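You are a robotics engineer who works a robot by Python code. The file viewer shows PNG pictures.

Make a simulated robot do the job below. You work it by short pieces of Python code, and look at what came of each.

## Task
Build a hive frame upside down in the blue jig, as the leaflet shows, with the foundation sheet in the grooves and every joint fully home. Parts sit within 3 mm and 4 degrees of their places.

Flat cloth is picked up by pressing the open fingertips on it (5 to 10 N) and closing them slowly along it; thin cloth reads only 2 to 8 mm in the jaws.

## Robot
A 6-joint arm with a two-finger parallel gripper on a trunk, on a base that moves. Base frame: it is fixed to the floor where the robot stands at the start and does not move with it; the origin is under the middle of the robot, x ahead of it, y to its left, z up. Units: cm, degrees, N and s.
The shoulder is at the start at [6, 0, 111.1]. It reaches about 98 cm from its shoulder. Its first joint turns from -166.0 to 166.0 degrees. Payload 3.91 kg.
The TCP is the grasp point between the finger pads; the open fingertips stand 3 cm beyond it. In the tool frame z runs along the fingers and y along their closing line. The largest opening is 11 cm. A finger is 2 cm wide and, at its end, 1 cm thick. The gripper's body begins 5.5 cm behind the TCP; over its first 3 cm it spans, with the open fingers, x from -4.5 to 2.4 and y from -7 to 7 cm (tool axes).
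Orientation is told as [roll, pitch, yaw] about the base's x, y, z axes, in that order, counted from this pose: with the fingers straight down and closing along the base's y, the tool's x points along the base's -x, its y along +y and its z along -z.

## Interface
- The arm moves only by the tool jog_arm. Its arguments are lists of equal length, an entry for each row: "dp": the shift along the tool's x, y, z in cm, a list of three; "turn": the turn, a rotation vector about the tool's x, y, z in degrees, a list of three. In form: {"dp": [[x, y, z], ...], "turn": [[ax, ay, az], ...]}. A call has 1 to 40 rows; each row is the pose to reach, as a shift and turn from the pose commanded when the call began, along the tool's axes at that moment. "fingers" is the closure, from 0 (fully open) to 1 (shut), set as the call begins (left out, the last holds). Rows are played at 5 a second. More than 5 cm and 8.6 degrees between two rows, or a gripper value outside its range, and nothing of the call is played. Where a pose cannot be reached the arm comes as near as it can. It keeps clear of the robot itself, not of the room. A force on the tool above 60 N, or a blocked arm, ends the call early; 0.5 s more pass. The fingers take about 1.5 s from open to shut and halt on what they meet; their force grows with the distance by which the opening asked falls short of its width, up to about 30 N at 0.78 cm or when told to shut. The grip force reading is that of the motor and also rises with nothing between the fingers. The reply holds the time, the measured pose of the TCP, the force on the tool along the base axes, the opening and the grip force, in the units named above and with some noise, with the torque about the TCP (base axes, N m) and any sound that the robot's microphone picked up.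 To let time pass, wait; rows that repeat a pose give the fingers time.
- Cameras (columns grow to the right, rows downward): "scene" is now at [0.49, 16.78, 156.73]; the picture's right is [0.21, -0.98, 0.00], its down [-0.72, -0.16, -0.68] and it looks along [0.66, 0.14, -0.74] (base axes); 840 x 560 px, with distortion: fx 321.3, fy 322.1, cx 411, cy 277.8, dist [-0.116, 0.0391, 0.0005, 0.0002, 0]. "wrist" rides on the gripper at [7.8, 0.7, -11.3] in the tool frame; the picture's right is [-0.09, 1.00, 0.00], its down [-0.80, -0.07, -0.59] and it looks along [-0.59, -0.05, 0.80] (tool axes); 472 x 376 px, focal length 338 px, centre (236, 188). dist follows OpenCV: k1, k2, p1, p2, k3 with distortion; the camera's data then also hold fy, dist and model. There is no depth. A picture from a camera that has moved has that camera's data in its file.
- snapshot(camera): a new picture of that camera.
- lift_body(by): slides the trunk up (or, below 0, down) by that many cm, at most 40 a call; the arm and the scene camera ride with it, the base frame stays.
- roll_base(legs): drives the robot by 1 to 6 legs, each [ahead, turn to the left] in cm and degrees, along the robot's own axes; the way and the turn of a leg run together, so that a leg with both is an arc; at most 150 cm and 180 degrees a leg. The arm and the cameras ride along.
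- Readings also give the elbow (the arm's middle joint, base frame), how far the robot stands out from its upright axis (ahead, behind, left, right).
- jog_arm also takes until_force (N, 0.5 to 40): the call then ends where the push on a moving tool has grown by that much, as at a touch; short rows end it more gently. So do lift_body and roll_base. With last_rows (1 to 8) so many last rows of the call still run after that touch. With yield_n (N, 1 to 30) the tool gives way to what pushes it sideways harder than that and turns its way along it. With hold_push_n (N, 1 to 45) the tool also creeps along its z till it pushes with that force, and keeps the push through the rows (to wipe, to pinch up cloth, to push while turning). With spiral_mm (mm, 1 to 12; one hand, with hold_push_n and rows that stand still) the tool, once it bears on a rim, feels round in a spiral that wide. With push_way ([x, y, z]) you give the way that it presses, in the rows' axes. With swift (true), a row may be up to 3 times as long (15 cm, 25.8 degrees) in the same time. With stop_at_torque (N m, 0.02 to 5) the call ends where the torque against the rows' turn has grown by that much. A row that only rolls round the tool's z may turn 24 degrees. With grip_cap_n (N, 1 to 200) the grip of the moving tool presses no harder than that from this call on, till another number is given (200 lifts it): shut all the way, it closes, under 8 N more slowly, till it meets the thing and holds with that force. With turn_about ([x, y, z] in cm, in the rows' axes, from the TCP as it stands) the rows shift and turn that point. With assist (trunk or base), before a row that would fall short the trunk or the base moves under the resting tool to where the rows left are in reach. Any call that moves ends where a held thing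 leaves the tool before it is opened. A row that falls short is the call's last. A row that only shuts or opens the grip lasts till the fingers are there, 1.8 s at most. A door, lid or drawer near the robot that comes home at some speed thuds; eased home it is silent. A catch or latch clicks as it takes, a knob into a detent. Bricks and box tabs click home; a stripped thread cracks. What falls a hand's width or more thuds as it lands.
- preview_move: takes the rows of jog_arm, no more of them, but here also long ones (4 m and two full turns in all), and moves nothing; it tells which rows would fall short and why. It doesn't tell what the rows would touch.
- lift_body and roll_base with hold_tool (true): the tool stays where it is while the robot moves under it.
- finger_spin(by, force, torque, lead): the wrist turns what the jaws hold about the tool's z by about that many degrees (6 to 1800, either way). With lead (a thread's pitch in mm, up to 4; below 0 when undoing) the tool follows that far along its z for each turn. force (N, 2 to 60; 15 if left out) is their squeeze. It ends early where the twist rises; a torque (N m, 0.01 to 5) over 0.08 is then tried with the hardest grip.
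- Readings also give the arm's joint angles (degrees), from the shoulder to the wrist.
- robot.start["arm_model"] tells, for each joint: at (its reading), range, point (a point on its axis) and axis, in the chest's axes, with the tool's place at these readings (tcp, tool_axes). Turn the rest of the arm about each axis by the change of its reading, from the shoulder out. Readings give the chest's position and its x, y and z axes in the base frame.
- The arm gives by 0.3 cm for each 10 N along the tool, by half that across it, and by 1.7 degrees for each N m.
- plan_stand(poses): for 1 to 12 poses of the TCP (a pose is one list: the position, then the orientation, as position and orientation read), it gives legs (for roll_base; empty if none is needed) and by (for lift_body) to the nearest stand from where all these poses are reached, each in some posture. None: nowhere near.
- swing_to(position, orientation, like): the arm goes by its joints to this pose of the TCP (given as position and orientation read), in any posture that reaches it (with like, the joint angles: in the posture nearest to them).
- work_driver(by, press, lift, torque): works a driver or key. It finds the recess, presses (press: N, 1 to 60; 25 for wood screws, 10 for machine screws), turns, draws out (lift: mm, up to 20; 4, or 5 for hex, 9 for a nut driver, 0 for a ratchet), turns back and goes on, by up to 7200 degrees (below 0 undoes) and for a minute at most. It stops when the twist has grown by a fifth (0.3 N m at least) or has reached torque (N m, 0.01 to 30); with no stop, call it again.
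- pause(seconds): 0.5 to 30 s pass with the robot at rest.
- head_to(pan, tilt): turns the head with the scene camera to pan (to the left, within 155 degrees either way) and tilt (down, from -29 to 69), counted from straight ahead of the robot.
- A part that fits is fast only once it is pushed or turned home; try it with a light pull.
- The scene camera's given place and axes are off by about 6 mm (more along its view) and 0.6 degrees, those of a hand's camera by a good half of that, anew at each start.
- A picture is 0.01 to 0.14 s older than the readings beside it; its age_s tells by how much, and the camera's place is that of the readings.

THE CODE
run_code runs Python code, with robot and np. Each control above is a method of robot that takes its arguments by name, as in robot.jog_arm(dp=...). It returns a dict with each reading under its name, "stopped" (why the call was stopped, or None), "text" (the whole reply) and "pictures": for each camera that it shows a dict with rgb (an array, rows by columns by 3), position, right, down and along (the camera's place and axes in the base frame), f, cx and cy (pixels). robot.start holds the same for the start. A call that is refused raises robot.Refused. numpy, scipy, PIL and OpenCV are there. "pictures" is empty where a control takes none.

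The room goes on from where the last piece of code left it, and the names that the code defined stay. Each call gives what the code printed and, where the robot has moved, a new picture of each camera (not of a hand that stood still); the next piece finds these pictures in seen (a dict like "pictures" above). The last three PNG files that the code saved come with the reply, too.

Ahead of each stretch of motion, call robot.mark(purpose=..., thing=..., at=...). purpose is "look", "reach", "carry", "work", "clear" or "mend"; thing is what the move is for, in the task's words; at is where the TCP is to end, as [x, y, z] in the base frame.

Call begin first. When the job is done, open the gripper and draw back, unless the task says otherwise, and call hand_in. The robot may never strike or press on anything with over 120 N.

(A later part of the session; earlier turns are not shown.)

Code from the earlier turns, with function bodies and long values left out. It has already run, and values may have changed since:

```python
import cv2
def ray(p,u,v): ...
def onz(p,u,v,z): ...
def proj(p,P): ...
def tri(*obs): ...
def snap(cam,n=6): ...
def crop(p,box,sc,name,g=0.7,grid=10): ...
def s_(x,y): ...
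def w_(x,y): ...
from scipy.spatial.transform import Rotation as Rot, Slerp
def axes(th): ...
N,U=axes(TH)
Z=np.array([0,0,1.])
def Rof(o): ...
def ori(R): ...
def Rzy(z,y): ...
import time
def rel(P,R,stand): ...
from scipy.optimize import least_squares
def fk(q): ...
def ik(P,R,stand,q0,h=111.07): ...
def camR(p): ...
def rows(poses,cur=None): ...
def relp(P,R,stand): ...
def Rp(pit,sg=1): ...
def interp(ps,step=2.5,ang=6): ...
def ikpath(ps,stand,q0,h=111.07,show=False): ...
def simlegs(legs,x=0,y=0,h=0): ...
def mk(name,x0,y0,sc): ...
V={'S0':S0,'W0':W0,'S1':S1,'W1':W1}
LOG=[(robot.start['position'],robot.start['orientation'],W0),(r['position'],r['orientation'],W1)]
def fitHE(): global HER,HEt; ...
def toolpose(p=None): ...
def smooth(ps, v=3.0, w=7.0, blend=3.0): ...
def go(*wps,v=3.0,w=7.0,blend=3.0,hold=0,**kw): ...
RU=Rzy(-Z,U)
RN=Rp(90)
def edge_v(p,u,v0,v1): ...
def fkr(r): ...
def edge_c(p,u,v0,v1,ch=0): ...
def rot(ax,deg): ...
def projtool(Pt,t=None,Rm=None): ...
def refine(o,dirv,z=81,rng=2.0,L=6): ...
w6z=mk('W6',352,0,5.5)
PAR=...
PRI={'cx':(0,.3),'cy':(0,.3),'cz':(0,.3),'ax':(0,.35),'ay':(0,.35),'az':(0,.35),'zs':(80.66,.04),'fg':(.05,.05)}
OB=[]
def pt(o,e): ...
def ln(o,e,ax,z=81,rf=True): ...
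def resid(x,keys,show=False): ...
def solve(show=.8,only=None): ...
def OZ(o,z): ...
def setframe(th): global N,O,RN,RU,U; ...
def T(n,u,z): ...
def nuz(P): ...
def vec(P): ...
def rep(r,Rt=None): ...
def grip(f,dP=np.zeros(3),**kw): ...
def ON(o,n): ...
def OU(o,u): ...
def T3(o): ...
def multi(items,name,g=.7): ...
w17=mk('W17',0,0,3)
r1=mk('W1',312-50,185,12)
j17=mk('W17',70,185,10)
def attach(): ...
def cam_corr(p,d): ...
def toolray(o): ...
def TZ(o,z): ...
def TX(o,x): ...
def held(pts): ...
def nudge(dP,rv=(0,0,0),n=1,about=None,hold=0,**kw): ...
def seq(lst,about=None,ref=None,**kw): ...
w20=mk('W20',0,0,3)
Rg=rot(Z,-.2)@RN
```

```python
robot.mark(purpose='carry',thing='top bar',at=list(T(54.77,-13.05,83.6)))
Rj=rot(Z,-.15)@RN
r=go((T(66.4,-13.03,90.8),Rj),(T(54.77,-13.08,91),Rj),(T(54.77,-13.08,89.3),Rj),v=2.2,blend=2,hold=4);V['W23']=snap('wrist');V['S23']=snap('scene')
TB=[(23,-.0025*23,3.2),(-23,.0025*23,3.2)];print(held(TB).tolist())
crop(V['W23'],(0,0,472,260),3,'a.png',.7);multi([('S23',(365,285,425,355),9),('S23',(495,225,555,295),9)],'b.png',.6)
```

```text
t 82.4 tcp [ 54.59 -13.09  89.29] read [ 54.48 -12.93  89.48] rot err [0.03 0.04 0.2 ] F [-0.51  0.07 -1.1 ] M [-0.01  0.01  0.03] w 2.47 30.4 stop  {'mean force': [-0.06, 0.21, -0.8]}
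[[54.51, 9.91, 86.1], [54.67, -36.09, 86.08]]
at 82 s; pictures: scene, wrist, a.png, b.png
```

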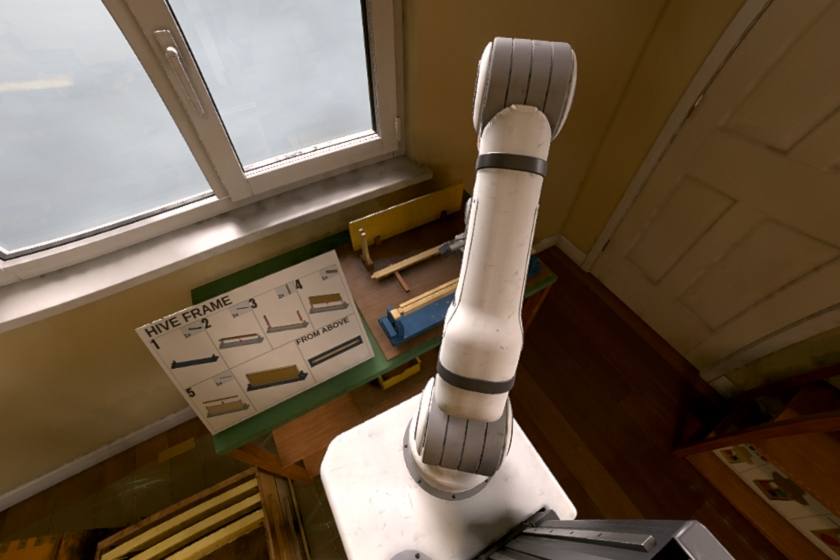

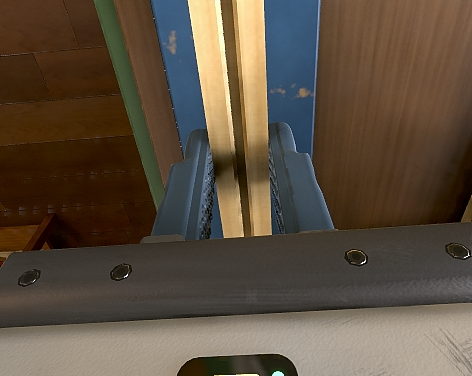

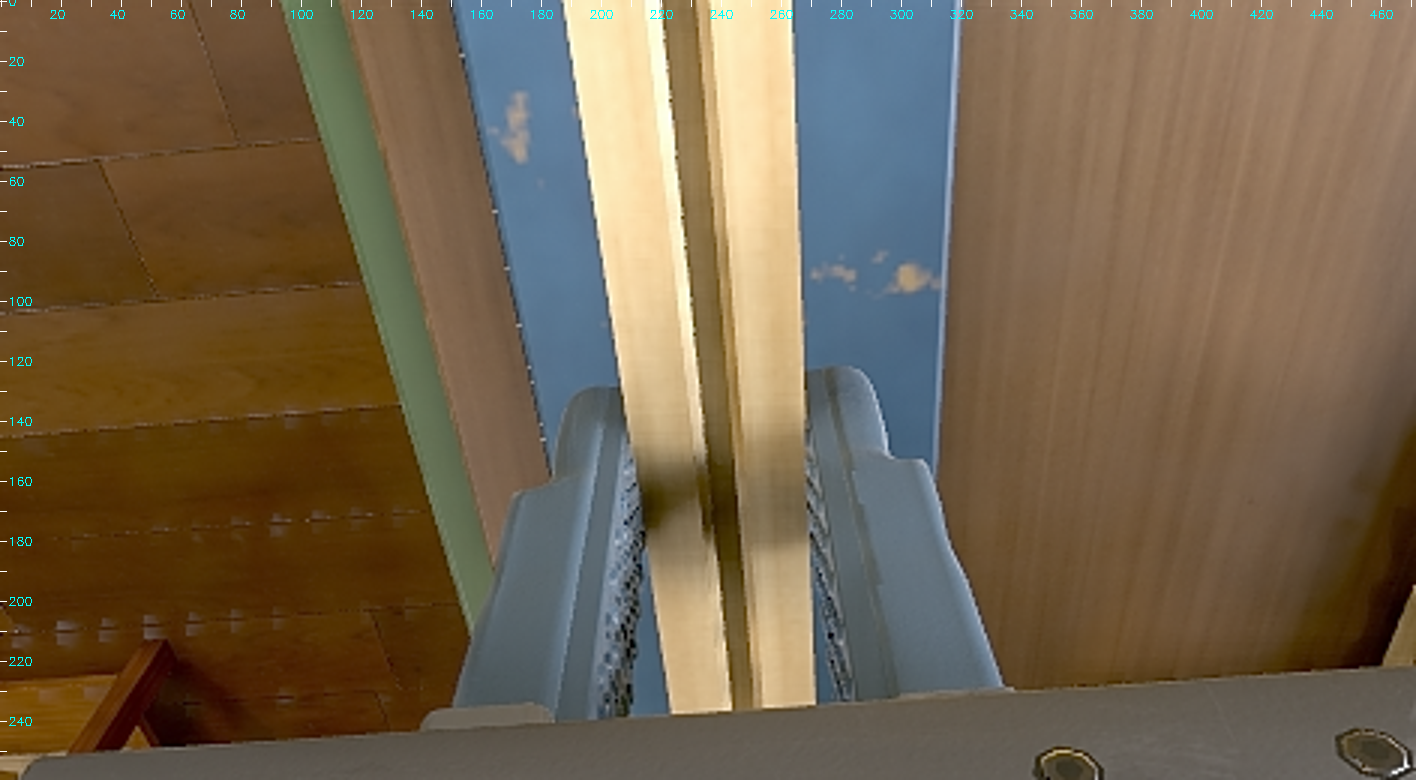

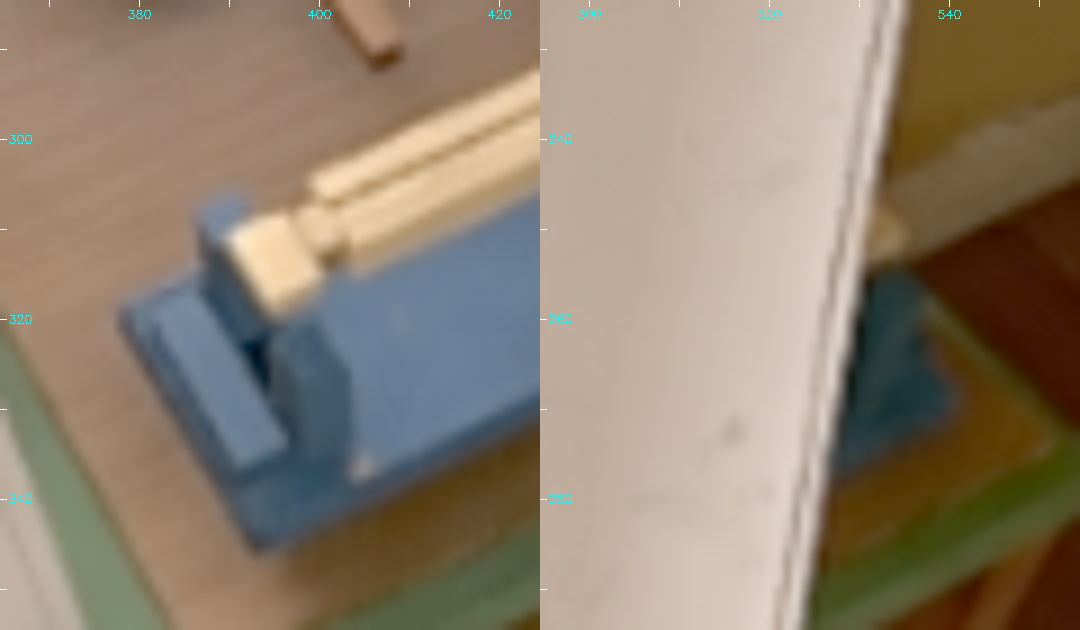

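```python
w23=mk('W23',0,0,3)
e=[OZ(refine(w23(*x),U,80.3),80.25) for x in [(455,30),(961,30),(544,440),(940,440)]];print(e)
mid=(e[0]+e[1])/2,(e[2]+e[3])/2;print(mid)
dn=np.interp(13.05,[-mid[0][1],-mid[1][1]],[mid[0][0],mid[1][0]])-54.59;print(dn)
assert abs(dn)<.4
r=seq([(dn,0,-z,0,0,-.15) for z in [0,.2]+list(np.arange(.5,6.4,.3))],until_force=5);print(held(TB).tolist())
```

```text
[array([50.32, -7.8 , 80.25]), array([59.22, -8.57, 80.25]), array([ 50.35, -16.24,  80.25]), array([ 59.35, -17.03,  80.25])]
(array([54.77 , -8.185, 80.25 ]), array([ 54.85 , -16.635,  80.25 ]))
0.22605917159762612
t 87.4 tcp [ 54.8  -13.09  83.53] read [ 54.69 -12.79  83.67] rot err [-0.15 -0.03  0.03] F [ 0.03 -0.54  0.3 ] M [ 0.19  0.01 -0.02] w 2.47 30.3 stop stopped in row 22: the force on the tool changed by as much as was asked; the commanded pose now lies on the row's line, as far along as the tool got {}
[[54.74, 9.91, 80.27], [54.88, -36.09, 80.4]]
at 87 s; pictures: scene, wrist
```

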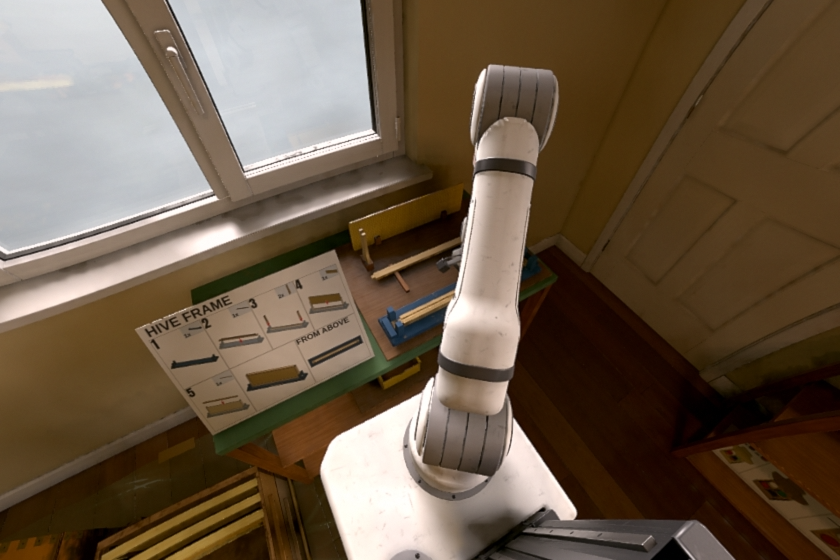

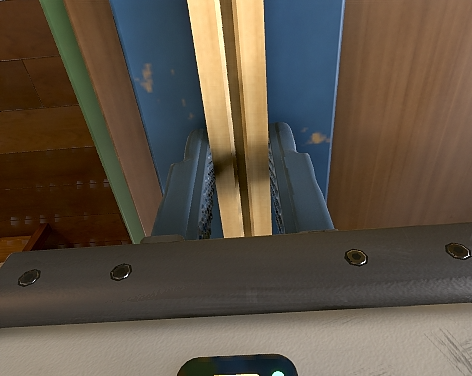

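```python
robot.mark(purpose='work',thing='top bar',at=list(T(54.8,-13.05,83.45)))
r=seq([(0,0,-.15),(0,0,-.3),(0,0,-.35),(0,0,-.35)]);V['W24']=snap('wrist');print(held(TB).tolist())
robot.mark(purpose='clear',thing='top bar',at=list(T(54.8,-13.05,90)))
r=seq([(0,0,.3)]*3,fingers=1-4.6/11)
multi([('W6',(340,160,415,235),8),('W20',(210,185,285,245),8)],'a.png',.8)
multi([('W1',(90,180,150,250),8),('W13',(275,125,330,165),8),('S13',(460,180,490,235),11)],'b.png',.8)
```

```text
t 88.2 tcp [ 54.8  -13.08  83.53] read [ 54.69 -12.79  83.67] rot err [-0.18 -0.07  0.01] F [ 0.06 -0.13  8.3 ] M [-0.13  0.   -0.01] w 2.47 29.8 stop  {}
[[54.74, 9.91, 80.25], [54.87, -36.09, 80.4]]
t 88.9 tcp [ 54.66 -12.91  83.47] read [ 54.67 -12.85  83.7 ] rot err [-0.04 -0.05  0.  ] F [ 0.06 -0.13 -0.5 ] M [-0.01 -0.01 -0.01] w 4.53 0.0 stop  {'mean force': [-0.45, -0.26, 0.05]}
at 89 s; pictures: scene, wrist, a.png, b.png
```

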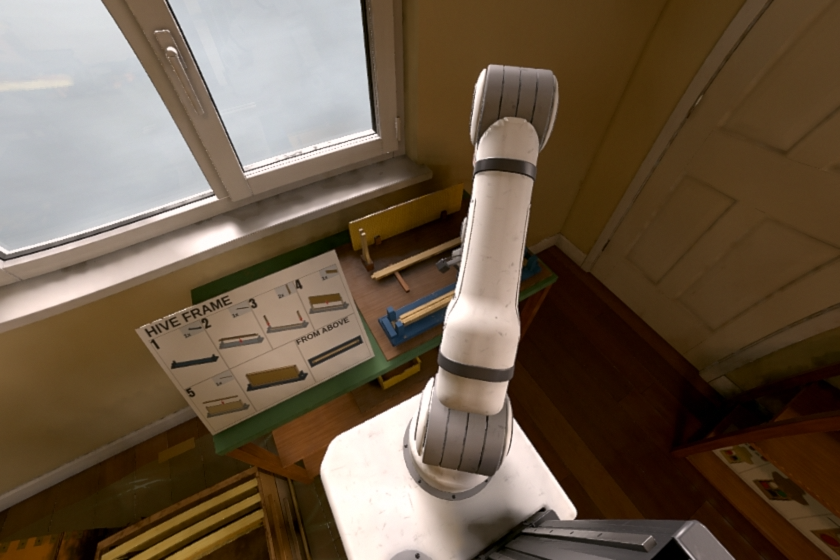

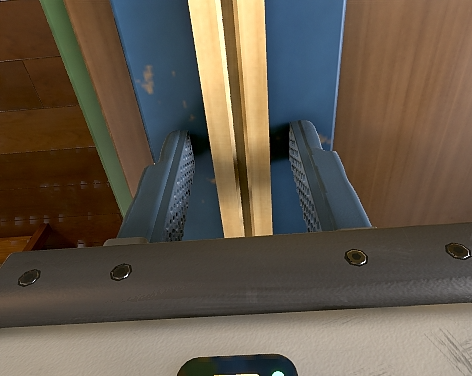

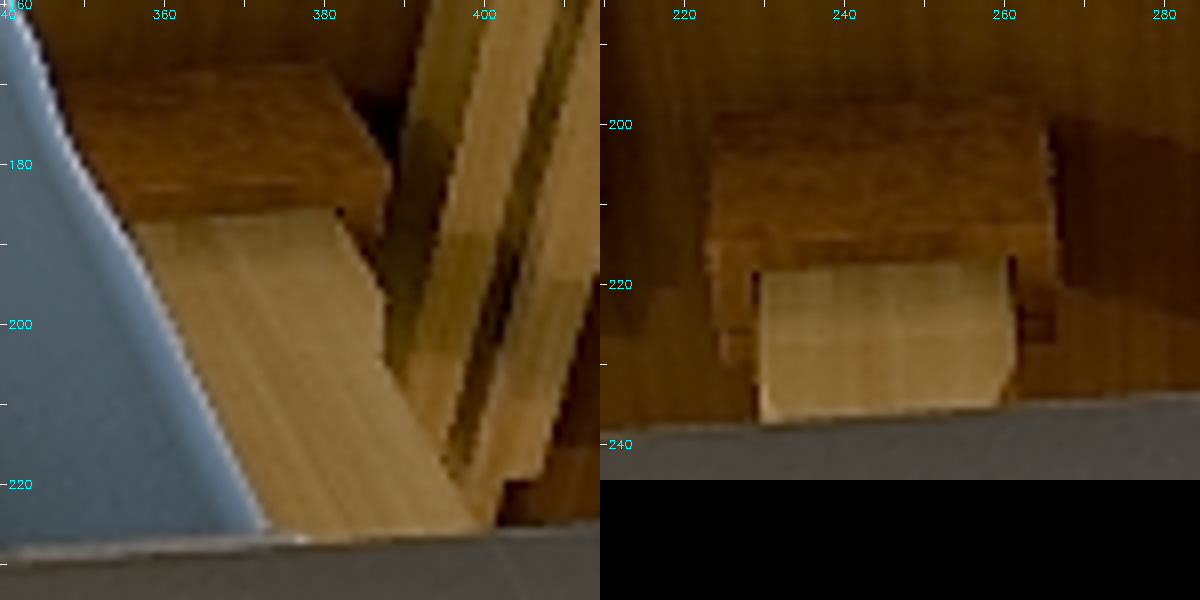

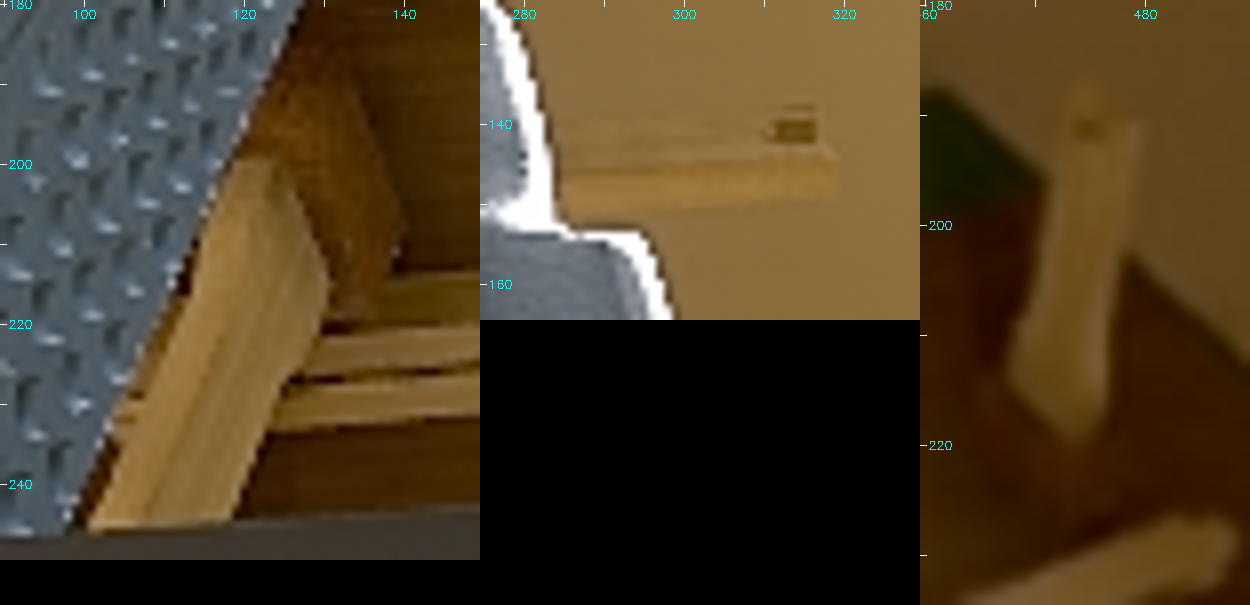

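```python
RV=Rp(90,-1)
robot.mark(purpose='reach',thing='left side bar',at=list(T(80.1,7,91.5)))
r=go((T(54.8,-13,87),RN),(T(66,-6,98),RU),(T(73,0,100.5),rot(Z,-35)@RV),(T(80.1,6.9,99.5),RV),v=3,w=7.5,blend=2,hold=3);V['W25']=snap('wrist');V['S25']=snap('scene')
crop(V['W25'],(130,0,360,250),4.5,'a.png',.7)
```

```text
t 95.2 tcp [80.33  6.83 99.57] read [80.33  6.77 99.71] rot err [ 0.03  0.18 -0.34] F [ 0.38  0.19 -0.4 ] M [-0.03  0.02 -0.02] w 4.53 0.1 stop  {'mean force': [-0.13, 0.34, -0.18]}
at 95 s; pictures: scene, wrist, a.png
```

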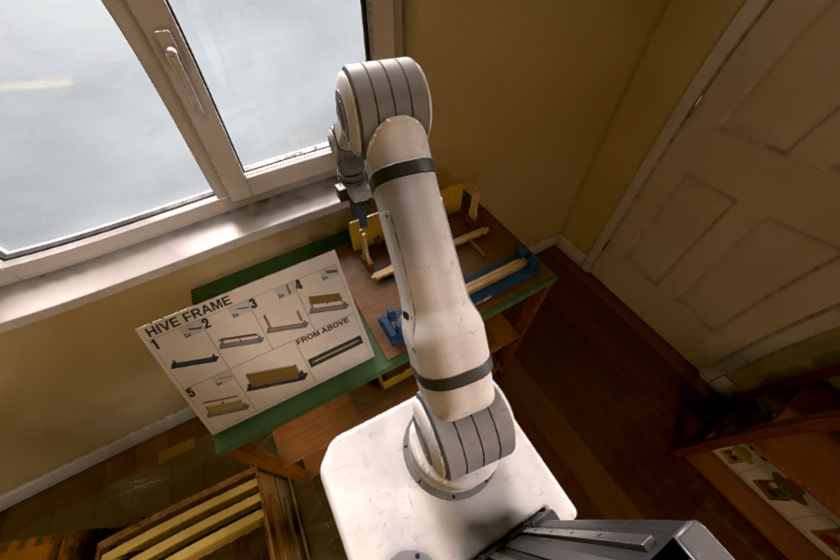

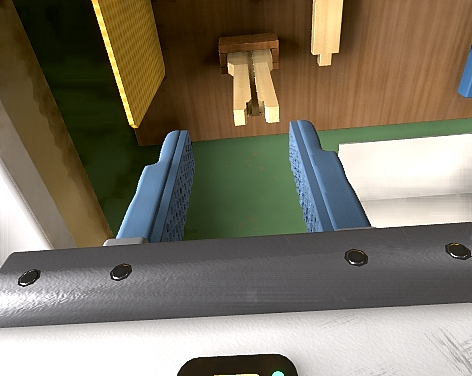

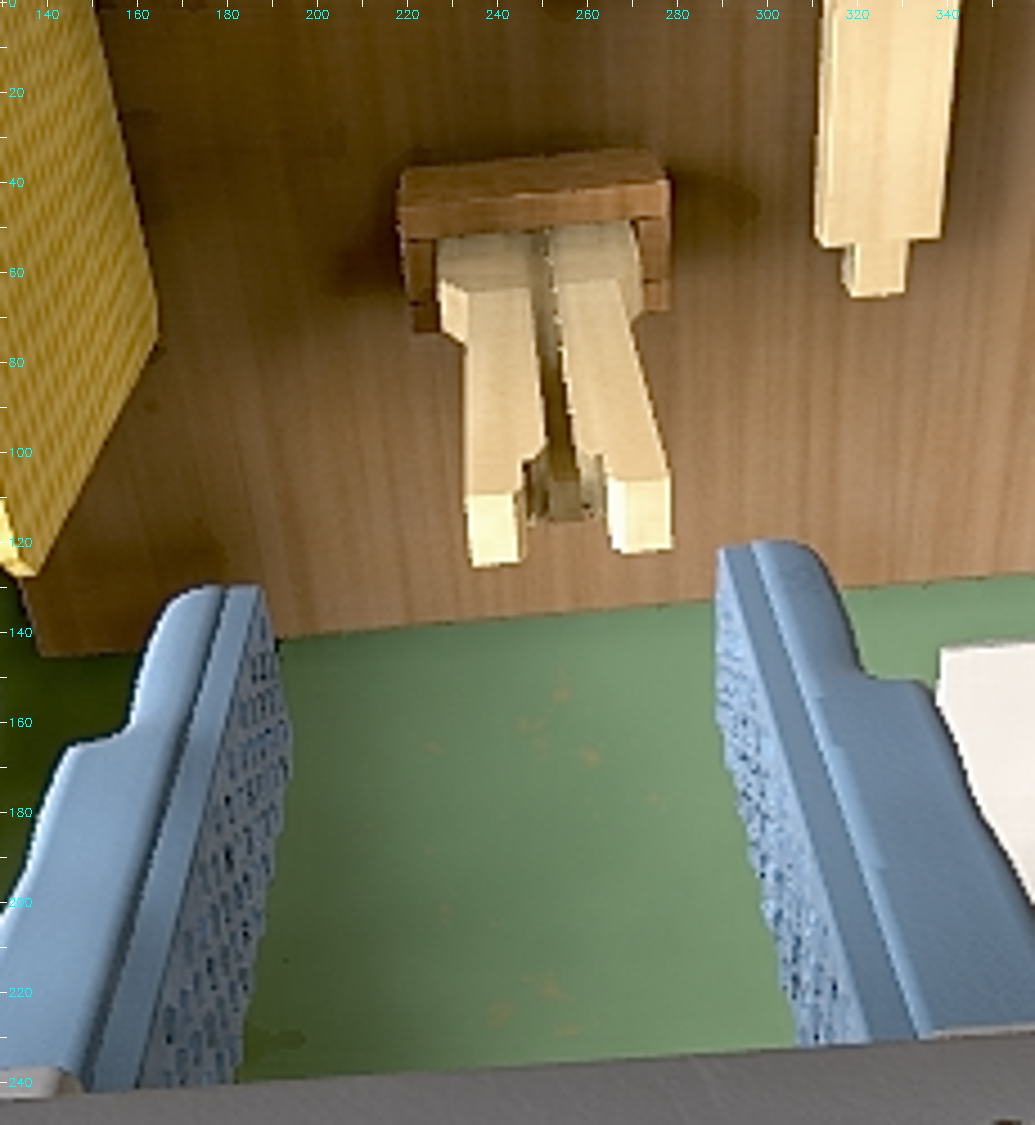

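```python
w25=mk('W25',130,0,4.5)
for z in (92.5,93,93.5): print(z,[OZ(w25(*x),z).tolist() for x in [(467,494),(670,479),(472,567),(673,549)]])
for z in (81.35,81.85): print('foot',[OZ(w25(*x),z).tolist() for x in [(438,237),(632,222),(399,205),(670,180)]])
print('stand foot',OZ(w25(405,170),78.85),OZ(w25(650,148),78.85))
print('bottom bar',[OZ(w25(*x),80.9).tolist() for x in [(822,248),(941,237),(851,298),(905,294)]])
print('mat',OZ(w25(42,657),78.85),OZ(w25(500,620),78.85),OZ(w25(1000,577),78.85))
print('sheet end',[ON(w25(*x),87.2).tolist() for x in [(157,345),(100,455),(40,570)]])
print('right bar', OZ(w20(690,657),81.85),OZ(w20(781,653),81.85),OZ(w20(690,657),81.35),OZ(w20(781,653),81.35))
r6=mk('W6',340,160,8);r20=mk('W20',210-75,185,8)
print(T3([r6(335,212),r20(1007,258)]),T3([r6(391,173),r20(1058,217)]),T3([r6(325,62),r20(1046,95)]))
crop(V['W25'],(210,25,290,135),10,'a.png',1.1)
```

```text
92.5 [[80.65, 6.79, 92.5], [78.04, 6.83, 92.5], [80.68, 7.81, 92.5], [78.02, 7.81, 92.5]]
93 [[80.63, 6.57, 93.0], [78.09, 6.61, 93.0], [80.66, 7.57, 93.0], [78.07, 7.57, 93.0]]
93.5 [[80.6, 6.36, 93.5], [78.14, 6.4, 93.5], [80.64, 7.33, 93.5], [78.12, 7.32, 93.5]]
foot [[81.17, 6.45, 81.35], [77.56, 6.52, 81.35], [81.83, 5.82, 81.35], [76.84, 5.85, 81.35]]
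foot [[81.15, 6.32, 81.85], [77.6, 6.39, 81.85], [81.79, 5.7, 81.85], [76.89, 5.74, 81.85]]
stand foot [81.79  5.77 78.85] [76.97  5.81 78.85]
bottom bar [[73.93, 7.45, 80.9], [71.69, 7.46, 80.9], [73.33, 8.44, 80.9], [72.29, 8.46, 80.9]]
mat [91.78 15.79 78.85] [80.77 15.84 78.85] [69.1  15.84 78.85]
sheet end [[87.2, 8.42, 79.75], [87.2, 8.39, 85.68], [87.2, 8.36, 90.21]]
right bar [ 77.59 -32.51  81.85] [ 81.02 -32.6   81.85] [ 77.54 -32.95  81.35] [ 81.02 -33.04  81.35]
(array([ 81.08, -32.53,  81.87]), [0.01, 0.01]) (array([ 81.83, -32.  ,  81.72]), [0.03, 0.03]) (array([ 81.84, -31.93,  78.95]), [0.02, 0.02])
at 95 s; pictures: a.png
```

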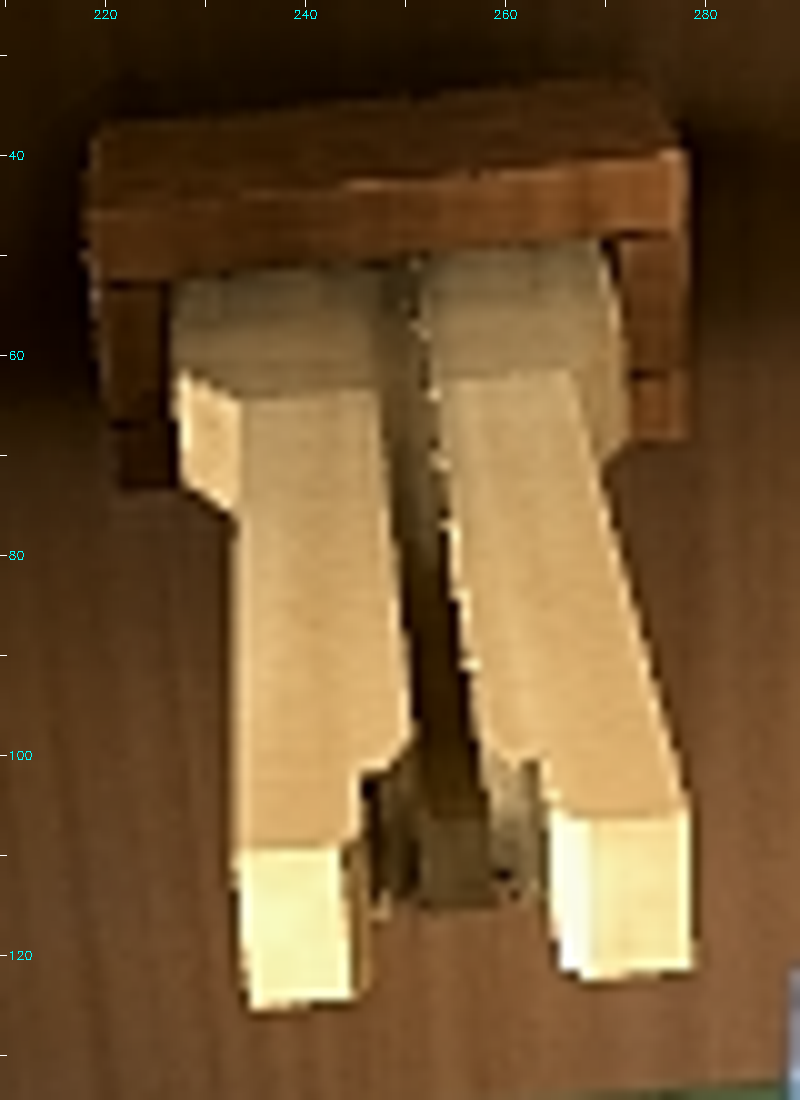

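```python
r=go((T(79.35,6.88,96.5),RV),(T(79.35,6.88,91.3),RV),v=1.6,blend=1,hold=3);V['W26']=snap('wrist')
P,R=toolpose();assert np.abs(nuz(P)-[79.35,6.88,91.3]).max()<.35
grip(1);V['W27']=snap('wrist');G2=toolpose()
multi([('W26',(180,0,300,250),4),('W27',(180,0,300,250),4)],'a.png',.8)
```

```text
t 97.5 tcp [79.33  6.99 91.31] read [79.28  6.84 91.37] rot err [0.06 0.24 0.08] F [-0.29 -0.22  0.2 ] M [ 0.01 -0.    0.03] w 4.53 0.1 stop  {'mean force': [-0.23, 0.18, -0.37]}
t 98.5 tcp [79.12  6.9  91.23] read [79.27  6.8  91.4 ] rot err None F [0.   0.32 0.7 ] M [0.02 0.02 0.01] w 2.43 29.8 stop  {'mean force': [-0.05, -0.01, 0.19]}
at 99 s; pictures: scene, wrist, a.png
```

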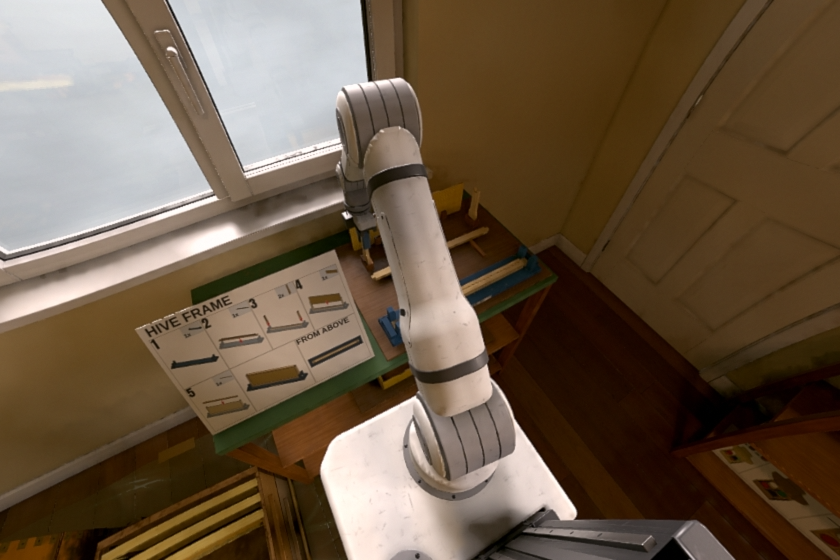

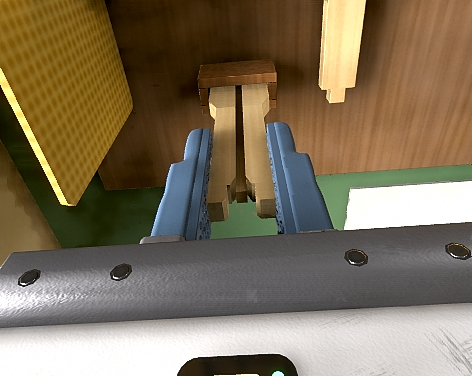

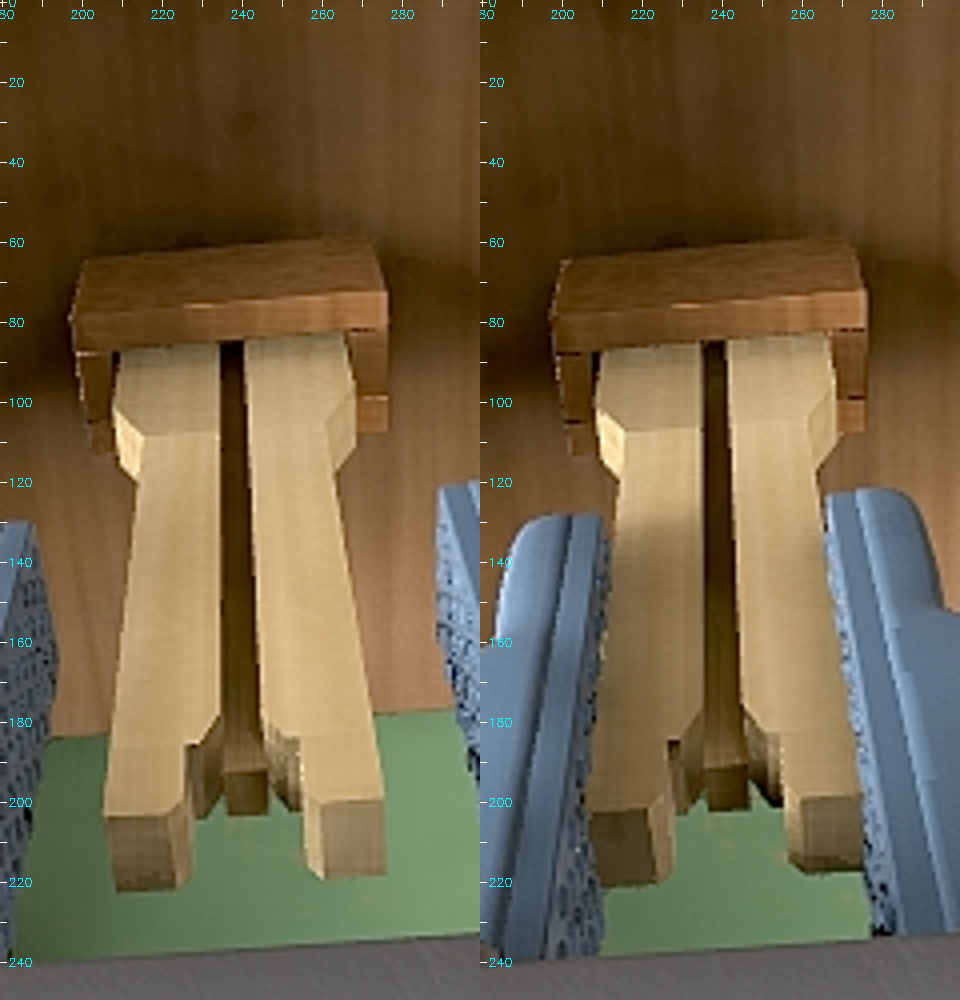

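```python
def shift(a,b,box):
    A=V[a]['flt'][box[1]:box[3],box[0]:box[2]].mean(2).astype('f4');B=V[b]['flt'][box[1]:box[3],box[0]:box[2]].mean(2).astype('f4')
    return cv2.findTransformECC(A,B,np.eye(2,3,dtype='f4'),cv2.MOTION_TRANSLATION)[1][:,2].round(2)
def pshift(a,b,uv,z):
    P=onz(V[a],*uv,z);return (proj(V[b],P)[0]-uv).round(2)
print(shift('W26','W27',(305,60,380,120)),pshift('W26','W27',(340,95),81))
print(shift('W26','W27',(30,120,120,220)),pshift('W26','W27',(70,200),90))
print(shift('W21','W22',(20,130,110,200)),pshift('W21','W22',(70,160),80.3))
L=[x for x in LOG if len(x)==5]
d=np.array([Rof(x[3]).T@(np.array(x[0])-x[2]) for x in L]);dr=np.array([Rot.from_matrix(Rof(x[3]).T@Rof(x[1])).as_rotvec(degrees=True) for x in L])
print('read-cam tool',d.mean(0).round(3),d.std(0).round(3),dr.mean(0).round(3),dr.std(0).round(3))
a=np.array([vec(np.array(x[0])-x[4]) for x in L]);b=np.array([vec(x[2]-x[4]) for x in L])
print('read-fk',a.mean(0),a.std(0),np.diff(a,axis=0).std(0));print('cam-fk',b.mean(0),b.std(0),np.diff(b,axis=0).std(0))
for x,aa,bb in zip(L,a,b): print(nuz(x[0]),aa,bb)
```

```text
[-0.59  0.12] [-3.45  1.81]
[0.08 0.17] [-4.48  2.92]
[0.58 0.74] [-0.89 -1.41]
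read-cam tool [ 0.101 -0.046 -0.103] [0.085 0.067 0.083] [ 0.063 -0.056 -0.064] [0.078 0.079 0.084]
read-fk [ 0.04948718 -0.01512821  0.01076923] [0.07435013 0.11847042 0.08979705] [0.07161425 0.09980348 0.09592999]
cam-fk [ 0.11102564 -0.09205128 -0.07205128] [0.10431203 0.13864138 0.12383155] [0.08201116 0.09737127 0.1188903 ]
[ 52.04 -12.52  83.72] [ 0.21 -0.09 -0.01] [ 0.26  0.02 -0.01]
[ 50.95 -12.53  83.84] [ 0.09 -0.11  0.11] [ 0.14 -0.02 -0.08]
[ 51.07 -12.48  85.61] [ 0.06 -0.03 -0.03] [ 0.19 -0.13 -0.03]
[ 65.82 -16.08 102.16] [ 0.05 -0.2   0.01] [ 0.12 -0.26 -0.05]
[ 84.15 -18.52  88.86] [ 0.21 -0.05 -0.09] [ 0.22 -0.08 -0.06]
[ 84.38 -18.56  83.43] [ 0.1  -0.24  0.11] [ 0.09 -0.26 -0.15]
[ 84.52 -18.14  81.96] [ 0.14 -0.05  0.19] [ 0.2  -0.29  0.08]
[ 84.51 -18.21  81.99] [ 0.07 -0.12  0.04] [ 0.19 -0.23 -0.03]
[ 66.65 -12.95  84.59] [ 0.15 -0.1   0.11] [ 0.17 -0.15 -0.09]
[ 66.31 -12.92  83.2 ] [ 0.08 -0.26  0.09] [ 0.24 -0.22 -0.05]
[ 66.29 -12.91  83.23] [ 0.17 -0.11  0.11] [ 0.12 -0.2   0.13]
[ 66.74 -12.59  87.8 ] [ 0.01 -0.08 -0.08] [ 0.19 -0.27 -0.13]
[ 40.03 -12.97  81.48] [ 0.07 -0.07  0.07] [ 0.3  -0.24  0.05]
[ 44.73 -12.81  80.7 ] [ 0.07 -0.    0.11] [ 0.27 -0.19  0.1 ]
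[ 44.74 -12.76  80.75] [ 0.09 -0.07  0.15] [ 0.22 -0.34  0.22]
[ 44.55 -12.88  87.74] [ 0.05 -0.12  0.14] [ 0.22 -0.16  0.19]
[ 75.11 -13.19 108.25] [ 0.05 -0.01 -0.04] [ 0.16 -0.16  0.02]
[ 87.19 -12.92  96.01] [ 0.13 -0.09  0.02] [ 0.16 -0.2   0.06]
[ 87.31 -12.84  95.3 ] [ 0.1  -0.13  0.13] [ 0.1  -0.23  0.09]
[ 87.48 -12.93  94.64] [ 0.05 -0.04 -0.04] [ 0.04 -0.05 -0.14]
[ 87.41 -13.    94.34] [ 0.12 -0.03 -0.04] [ 0.13 -0.12 -0.27]
[ 87.32 -12.9   94.28] [ 0.05  0.06 -0.11] [ 0.1  -0.18 -0.31]
[ 87.32 -12.91  94.27] [ 0.02  0.06 -0.05] [ 0.02  0.03 -0.12]
[ 87.31 -12.91  94.28] [ 0.01  0.07 -0.04] [ 0.03  0.04 -0.13]
[ 87.31 -12.91  94.28] [ 0.01  0.07 -0.04] [ 0.03  0.04 -0.12]
[ 87.32 -12.91  94.28] [ 0.02  0.06 -0.04] [ 0.03  0.04 -0.12]
[ 87.31 -12.91  94.28] [ 0.01  0.07 -0.04] [ 0.03  0.04 -0.13]
[ 87.28 -12.93  91.39] [ 0.    0.04 -0.11] [-0.01 -0.05 -0.14]
[ 87.28 -12.94  91.38] [ 0.03  0.04 -0.07] [ 0.11 -0.04 -0.19]
[ 80.1  -15.21  99.13] [ 0.13 -0.16 -0.15] [ 0.11 -0.09 -0.13]
[ 66.3  -12.88  83.29] [-0.06  0.   -0.11] [ 0.07 -0.12 -0.27]
[ 66.31 -12.93  83.3 ] [ 0.01  0.   -0.09] [ 0.21 -0.1  -0.14]
[ 54.48 -12.93  89.48] [-0.05  0.17 -0.02] [ 0.07  0.01 -0.21]
[ 54.69 -12.79  83.67] [-0.03  0.16 -0.11] [ 0.08 -0.14 -0.25]
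[ 54.69 -12.79  83.67] [-0.09  0.29  0.07] [ 0.02 -0.   -0.07]
[ 54.67 -12.85  83.7 ] [-0.07  0.19  0.05] [-0.08  0.12 -0.18]
[80.33  6.77 99.71] [-0.01  0.19  0.15] [-0.    0.24  0.01]
[79.28  6.84 91.37] [-0.04  0.04  0.07] [0.01 0.19 0.01]
[79.27  6.8  91.4 ] [-0.08  0.06 -0.  ] [-0.23  0.16 -0.17]
at 99 s; pictures: none, as the robot has not moved
```

```python
attach()
for k,p in V.items():
    if 'dP' in p:
        P,R=toolpose(p);p['rP']=P+p['dP'];p['rR']=Rot.from_rotvec(p['dR']).as_matrix()@R
dM=Rot.from_rotvec(dr.mean(0),degrees=True).as_matrix();HEt=dM.T@(HEt-d.mean(0));HER=dM.T@HER;print(HEt)
LAST=[LOG[-1][0],LOG[-1][1]]
def toolpose(p=None):
    if p is None: p=dict(robot.snapshot(camera='wrist')['pictures']['wrist'],rP=np.array(LOG[-1][0]),rR=Rof(LOG[-1][1]))
    R=camR(p)@HER.T;P=p['position']-R@HEt
    if 'rP' in p: P=(P+p['rP'])/2;R=Rot.from_matrix([R,p['rR']]).mean().as_matrix()
    return P,R
def rep(r,Rt=None):
    LOG.append((r['position'],r['orientation']));P,R=toolpose()
    ex={k:(vec(r[k]).tolist() if k=='mean force' else r[k]) for k in r if k not in robot.start and not k.startswith('joints allow') and not k.startswith('stopped')}
    print('t',r['time_s'],'tcp',nuz(P),'read',nuz(r['position']),'rot err',None if Rt is None else vec(Rot.from_matrix(R@Rt.T).as_rotvec(degrees=True)),'F',vec(r['force']),'M',vec(r['moment']),'w',r['width'],r['finger_force'],'stop',(r['stopped'] or '')[:90],ex)
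def W(name):
    V[name]=dict(snap('wrist'),rP=np.array(LOG[-1][0]),rR=Rof(LOG[-1][1]));return V[name]
def cam_corr(p,d):
    if 'TP' not in p: p['TP']=toolpose(p)
    P,Rt=p['TP'];q={k:p[k] for k in ('f','cx','cy')};nm=p.get('name')
    if nm and nm+'_0' in d:
        e=np.array([d[f'{nm}_{i}'] for i in range(6)]);P=P+e[:3];Rt=cv2.Rodrigues(np.radians(e[3:]))[0]@Rt
    q['position']=P+Rt@(HEt+np.array([d['cx'],d['cy'],d['cz']]))
    M=Rt@cv2.Rodrigues(np.radians([d['ax'],d['ay'],d['az']]))[0]@HER;q['right'],q['down'],q['along']=M.T;return q
def solve(show=.8,only=None):
    for nm in {x[0][0] for x in OB}:
        V[nm]['name']=nm
        for i in range(6): PAR.setdefault(f'{nm}_{i}',0.);PRI[f'{nm}_{i}']=(0,.06)
    keys=list(PAR);s=least_squares(resid,[PAR[k] for k in keys],args=(keys,),loss='soft_l1',f_scale=2,max_nfev=12);PAR.update(zip(keys,s.x))
    sd=np.sqrt(np.abs(np.diag(np.linalg.pinv(s.jac.T@s.jac))));print('rms',np.sqrt(np.mean(s.fun**2)).round(2),' '.join(f'{k}={v:.3f}({e:.2f})' for k,v,e in zip(keys,s.x,sd) if '_' not in k and(only is None or k in only)));resid(s.x,keys,show)
PRI.update(zm=(78.93,.06),zj=(80.43,.06),zs=(80.73,.06))
ln(w25(500,620),'s,ml,zm','n');ln(w25(1000,577),'s,ml,zm','n');pt(w25(42,657),'mf,ml,zm')
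for o in (w25(957,20),w25(944,210),w20(388,30),w20(470,380)): ln(o,'bn+by*s,s,bz','u')
PAR['jw']=4.5
for x in [(455,30),(544,440)]: ln(w23(*x),'jn-jw,s,zj-.1','u')
for x in [(961,30),(940,440)]: ln(w23(*x),'jn+jw,s,zj-.1','u')
pt(w20(122,714),'jn-pg,ju-pu,zj');pt(w20(180,711),'jn+pg,ju-pu,zj')
for v in (10,190): ln(refine(('W18',294,v),(0,1),None,3),'mf,s,zm','u')
t0=time.time();solve();print(time.time()-t0)
```

```text
[  7.84901428   0.73453859 -11.37276023]
rms 0.63 th=18.728(0.12) zm=78.916(0.05) zj=80.402(0.05) jb=59.299(0.11) mf=91.728(0.04) tn=83.208(0.04) tw=2.534(0.02) ty=0.000(0.00) tz=80.595(0.09) bn=71.671(0.04) bw=2.258(0.05) by=0.003(0.00) bz=80.899(0.08) zs=80.713(0.06) sn=51.374(0.06) sw=12.063(0.06) sy=0.009(0.00) rn=87.307(0.04) ru=-26.031(0.06) rz=81.829(0.07) rs=0.500(0.03) rw=1.125(0.02) rl=1.975(0.02) ln=63.856(0.05) lu=-27.023(0.10) lz=80.084(0.16) lw=1.118(0.06) cx=0.009(0.05) cy=-0.237(0.03) cz=0.125(0.06) ax=-0.152(0.07) ay=0.063(0.08) az=0.075(0.12) fg=0.072(0.02) jn=54.753(0.04) ju=-13.009(0.05) pg=1.285(0.02) po=3.224(0.02) pi=1.696(0.02) pu=21.941(0.04) pc=22.235(0.05) pb=23.658(0.05) pz=85.335(0.07) ru2=-0.042(0.07) rn2=87.162(0.08) mr=-41.970(0.10) ml=15.783(0.08) jz2=79.033(0.35) jw=4.465(0.03)
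   W6 [299. 109.] bn+by*s,s,bz [-1.1]
   W1 [60. 75.] jn+po,ju-pu,zj [ 0.3 -0.8]
   W17 [160. 230.] s,mr,zm [1.8]
   W23 [312. 146.] jn+jw,s,zj-.1 [0.9]
  fing [ 1.         -5.57200886  3.        ] [-0.5 -1. ]
  fing [-1.         -5.57200886  3.        ] [0.3 0.9]
  fing [1.         5.57200886 3.        ] [ 0.1 -1.4]
  fing [-1.          5.57200886  3.        ] [-0.9  0. ]
  fing [ 1.         -2.40200886  3.        ] [ 0.2 -0.9]
  fing [1.         2.40200886 3.        ] [ 0.4 -1. ]
3.181020736694336
at 99 s; pictures: none, as the robot has not moved
```

```python
G2=toolpose()
robot.mark(purpose='carry',thing='left side bar',at=list(T(54.75,8.4,92.8)))
P,R=G2
r=go((P+3.6*Z,R),v=.9,until_force=10);assert not r['stopped']
r=go((T(79,6.9,99),RV),(T(58,8.2,99.6),RV),(T(54.75,8.3,98.6),RV),v=2.8,blend=1.5,hold=3);W('W28');V['S28']=snap('scene')
crop(V['W28'],(160,0,320,130),8,'a.png',.8)
```

```text
t 100.5 tcp [79.53  6.84 95.04] read [79.5   6.84 95.05] rot err [ 0.06 -0.07  0.05] F [-0.18  1.33 -0.7 ] M [-0.01  0.03 -0.01] w 2.43 30.1 stop  {}
t 103.8 tcp [54.54  8.39 98.45] read [54.51  8.41 98.45] rot err [ 0.03 -0.17  0.22] F [-0.44 -0.06  0.4 ] M [ 0.    0.   -0.02] w 2.43 29.6 stop  {'mean force': [0.15, 0.25, -0.01]}
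at 104 s; pictures: scene, wrist, a.png
```

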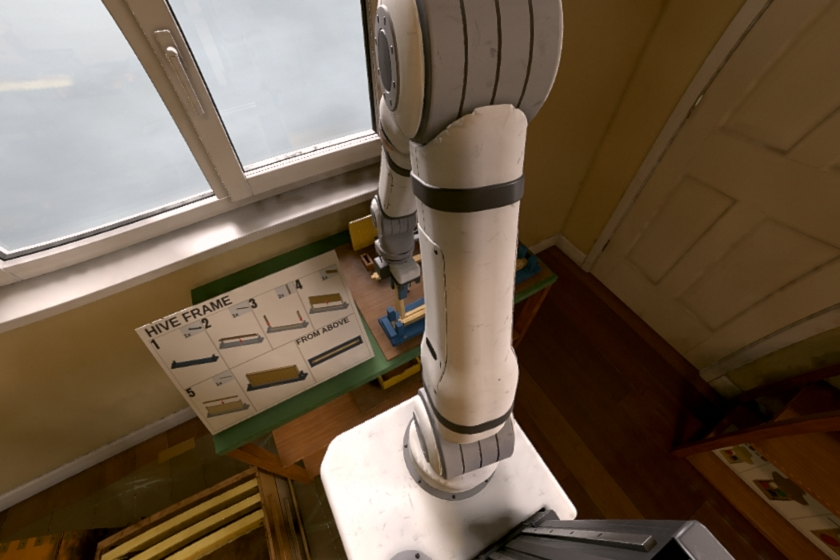

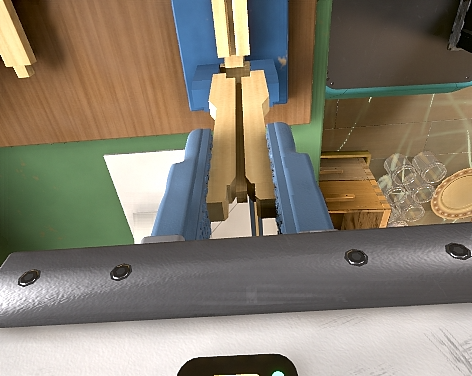

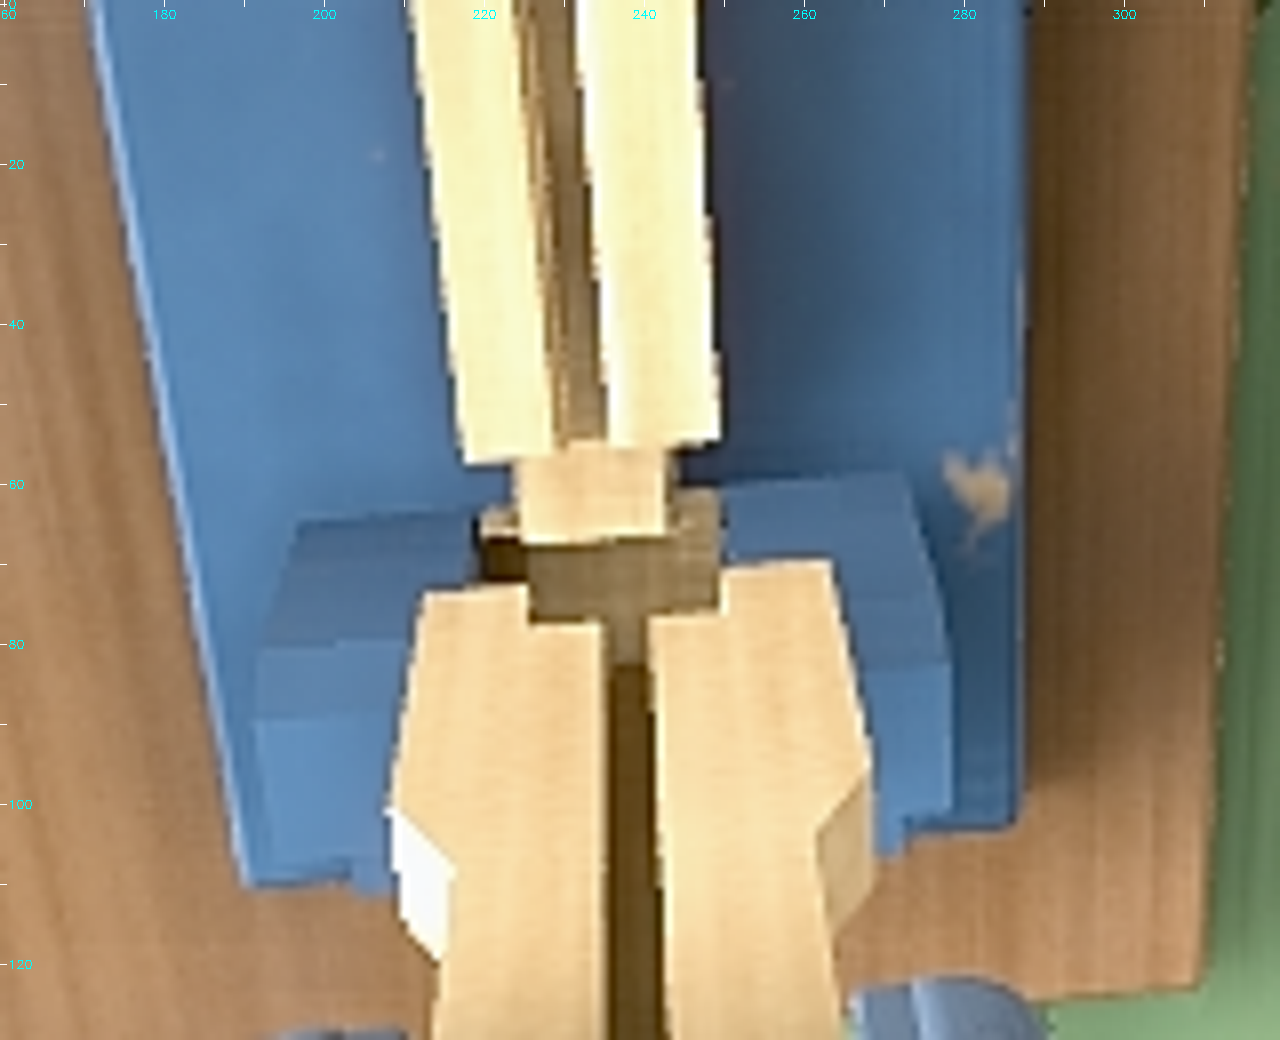

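```python
w28=mk('W28',160,0,8)
def TW(name,Pt): P,R=toolpose(V[name]);return nuz(P+np.array(Pt)@R.T)
b=[TZ(w28(*x),12.42) for x in [(424,593),(831,560),(527,584),(721,570)]];print('fork tool',b,'world',TW('W28',b))
tp=[TZ(('W28',207,203.5),-2.05),TZ(('W28',275,198.5),-2.05)];print('top',tp)
print('shoulder',[OZ(w28(*x),82.1).tolist() for x in [(464,464),(721,440)]])
print('neck',[OZ(w28(*x),81.4).tolist() for x in [(519,500),(664,490),(480,510),(718,489)]])
print('post base',[OZ(w28(*x),80.4).tolist() for x in [(298,524),(906,472)]],'top',[OZ(w28(*x),85.33).tolist() for x in [(253,723),(949,660)]])
```

```text
fork tool [array([ 0.489, -1.755, 12.42 ]), array([ 0.452,  1.788, 12.42 ]), array([ 0.485, -0.853, 12.42 ]), array([ 0.453,  0.835, 12.42 ])] world [[56.34  7.92 86.04]
 [52.8   7.94 86.03]
 [55.44  7.92 86.04]
 [53.75  7.94 86.03]]
top [array([ 0.524, -1.162, -2.05 ]), array([ 0.529,  1.216, -2.05 ])]
shoulder [[56.17, 7.92, 82.1], [53.62, 7.91, 82.1]]
neck [[55.7, 8.51, 81.4], [54.22, 8.54, 81.4], [56.11, 8.58, 81.4], [53.67, 8.58, 81.4]]
post base [[58.13, 8.84, 80.4], [51.68, 8.86, 80.4]] top [[58.13, 9.19, 85.33], [51.72, 9.15, 85.33]]
at 104 s; pictures: none, as the robot has not moved
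```

```python
r=seq([(.17,0,-.05,0,0,-.1)]+[(.32,-.03,-z,0,0,-.2) for z in [.2]+list(np.arange(.6,3.5,.4))+[3.4]*2],ref=RV,until_force=6);W('W29')
crop(V['W29'],(160,0,320,130),8,'a.png',.8)
```

```text
t 106.4 tcp [54.88  8.15 95.14] read [54.92  8.14 95.08] rot err [ 0.12 -0.19 -0.28] F [ 0.15 -0.79  0.6 ] M [-0.02 -0.   -0.01] w 2.43 30.3 stop  {'mean force': [-0.24, 0.08, 0.16]}
at 106 s; pictures: scene, wrist, a.png
```

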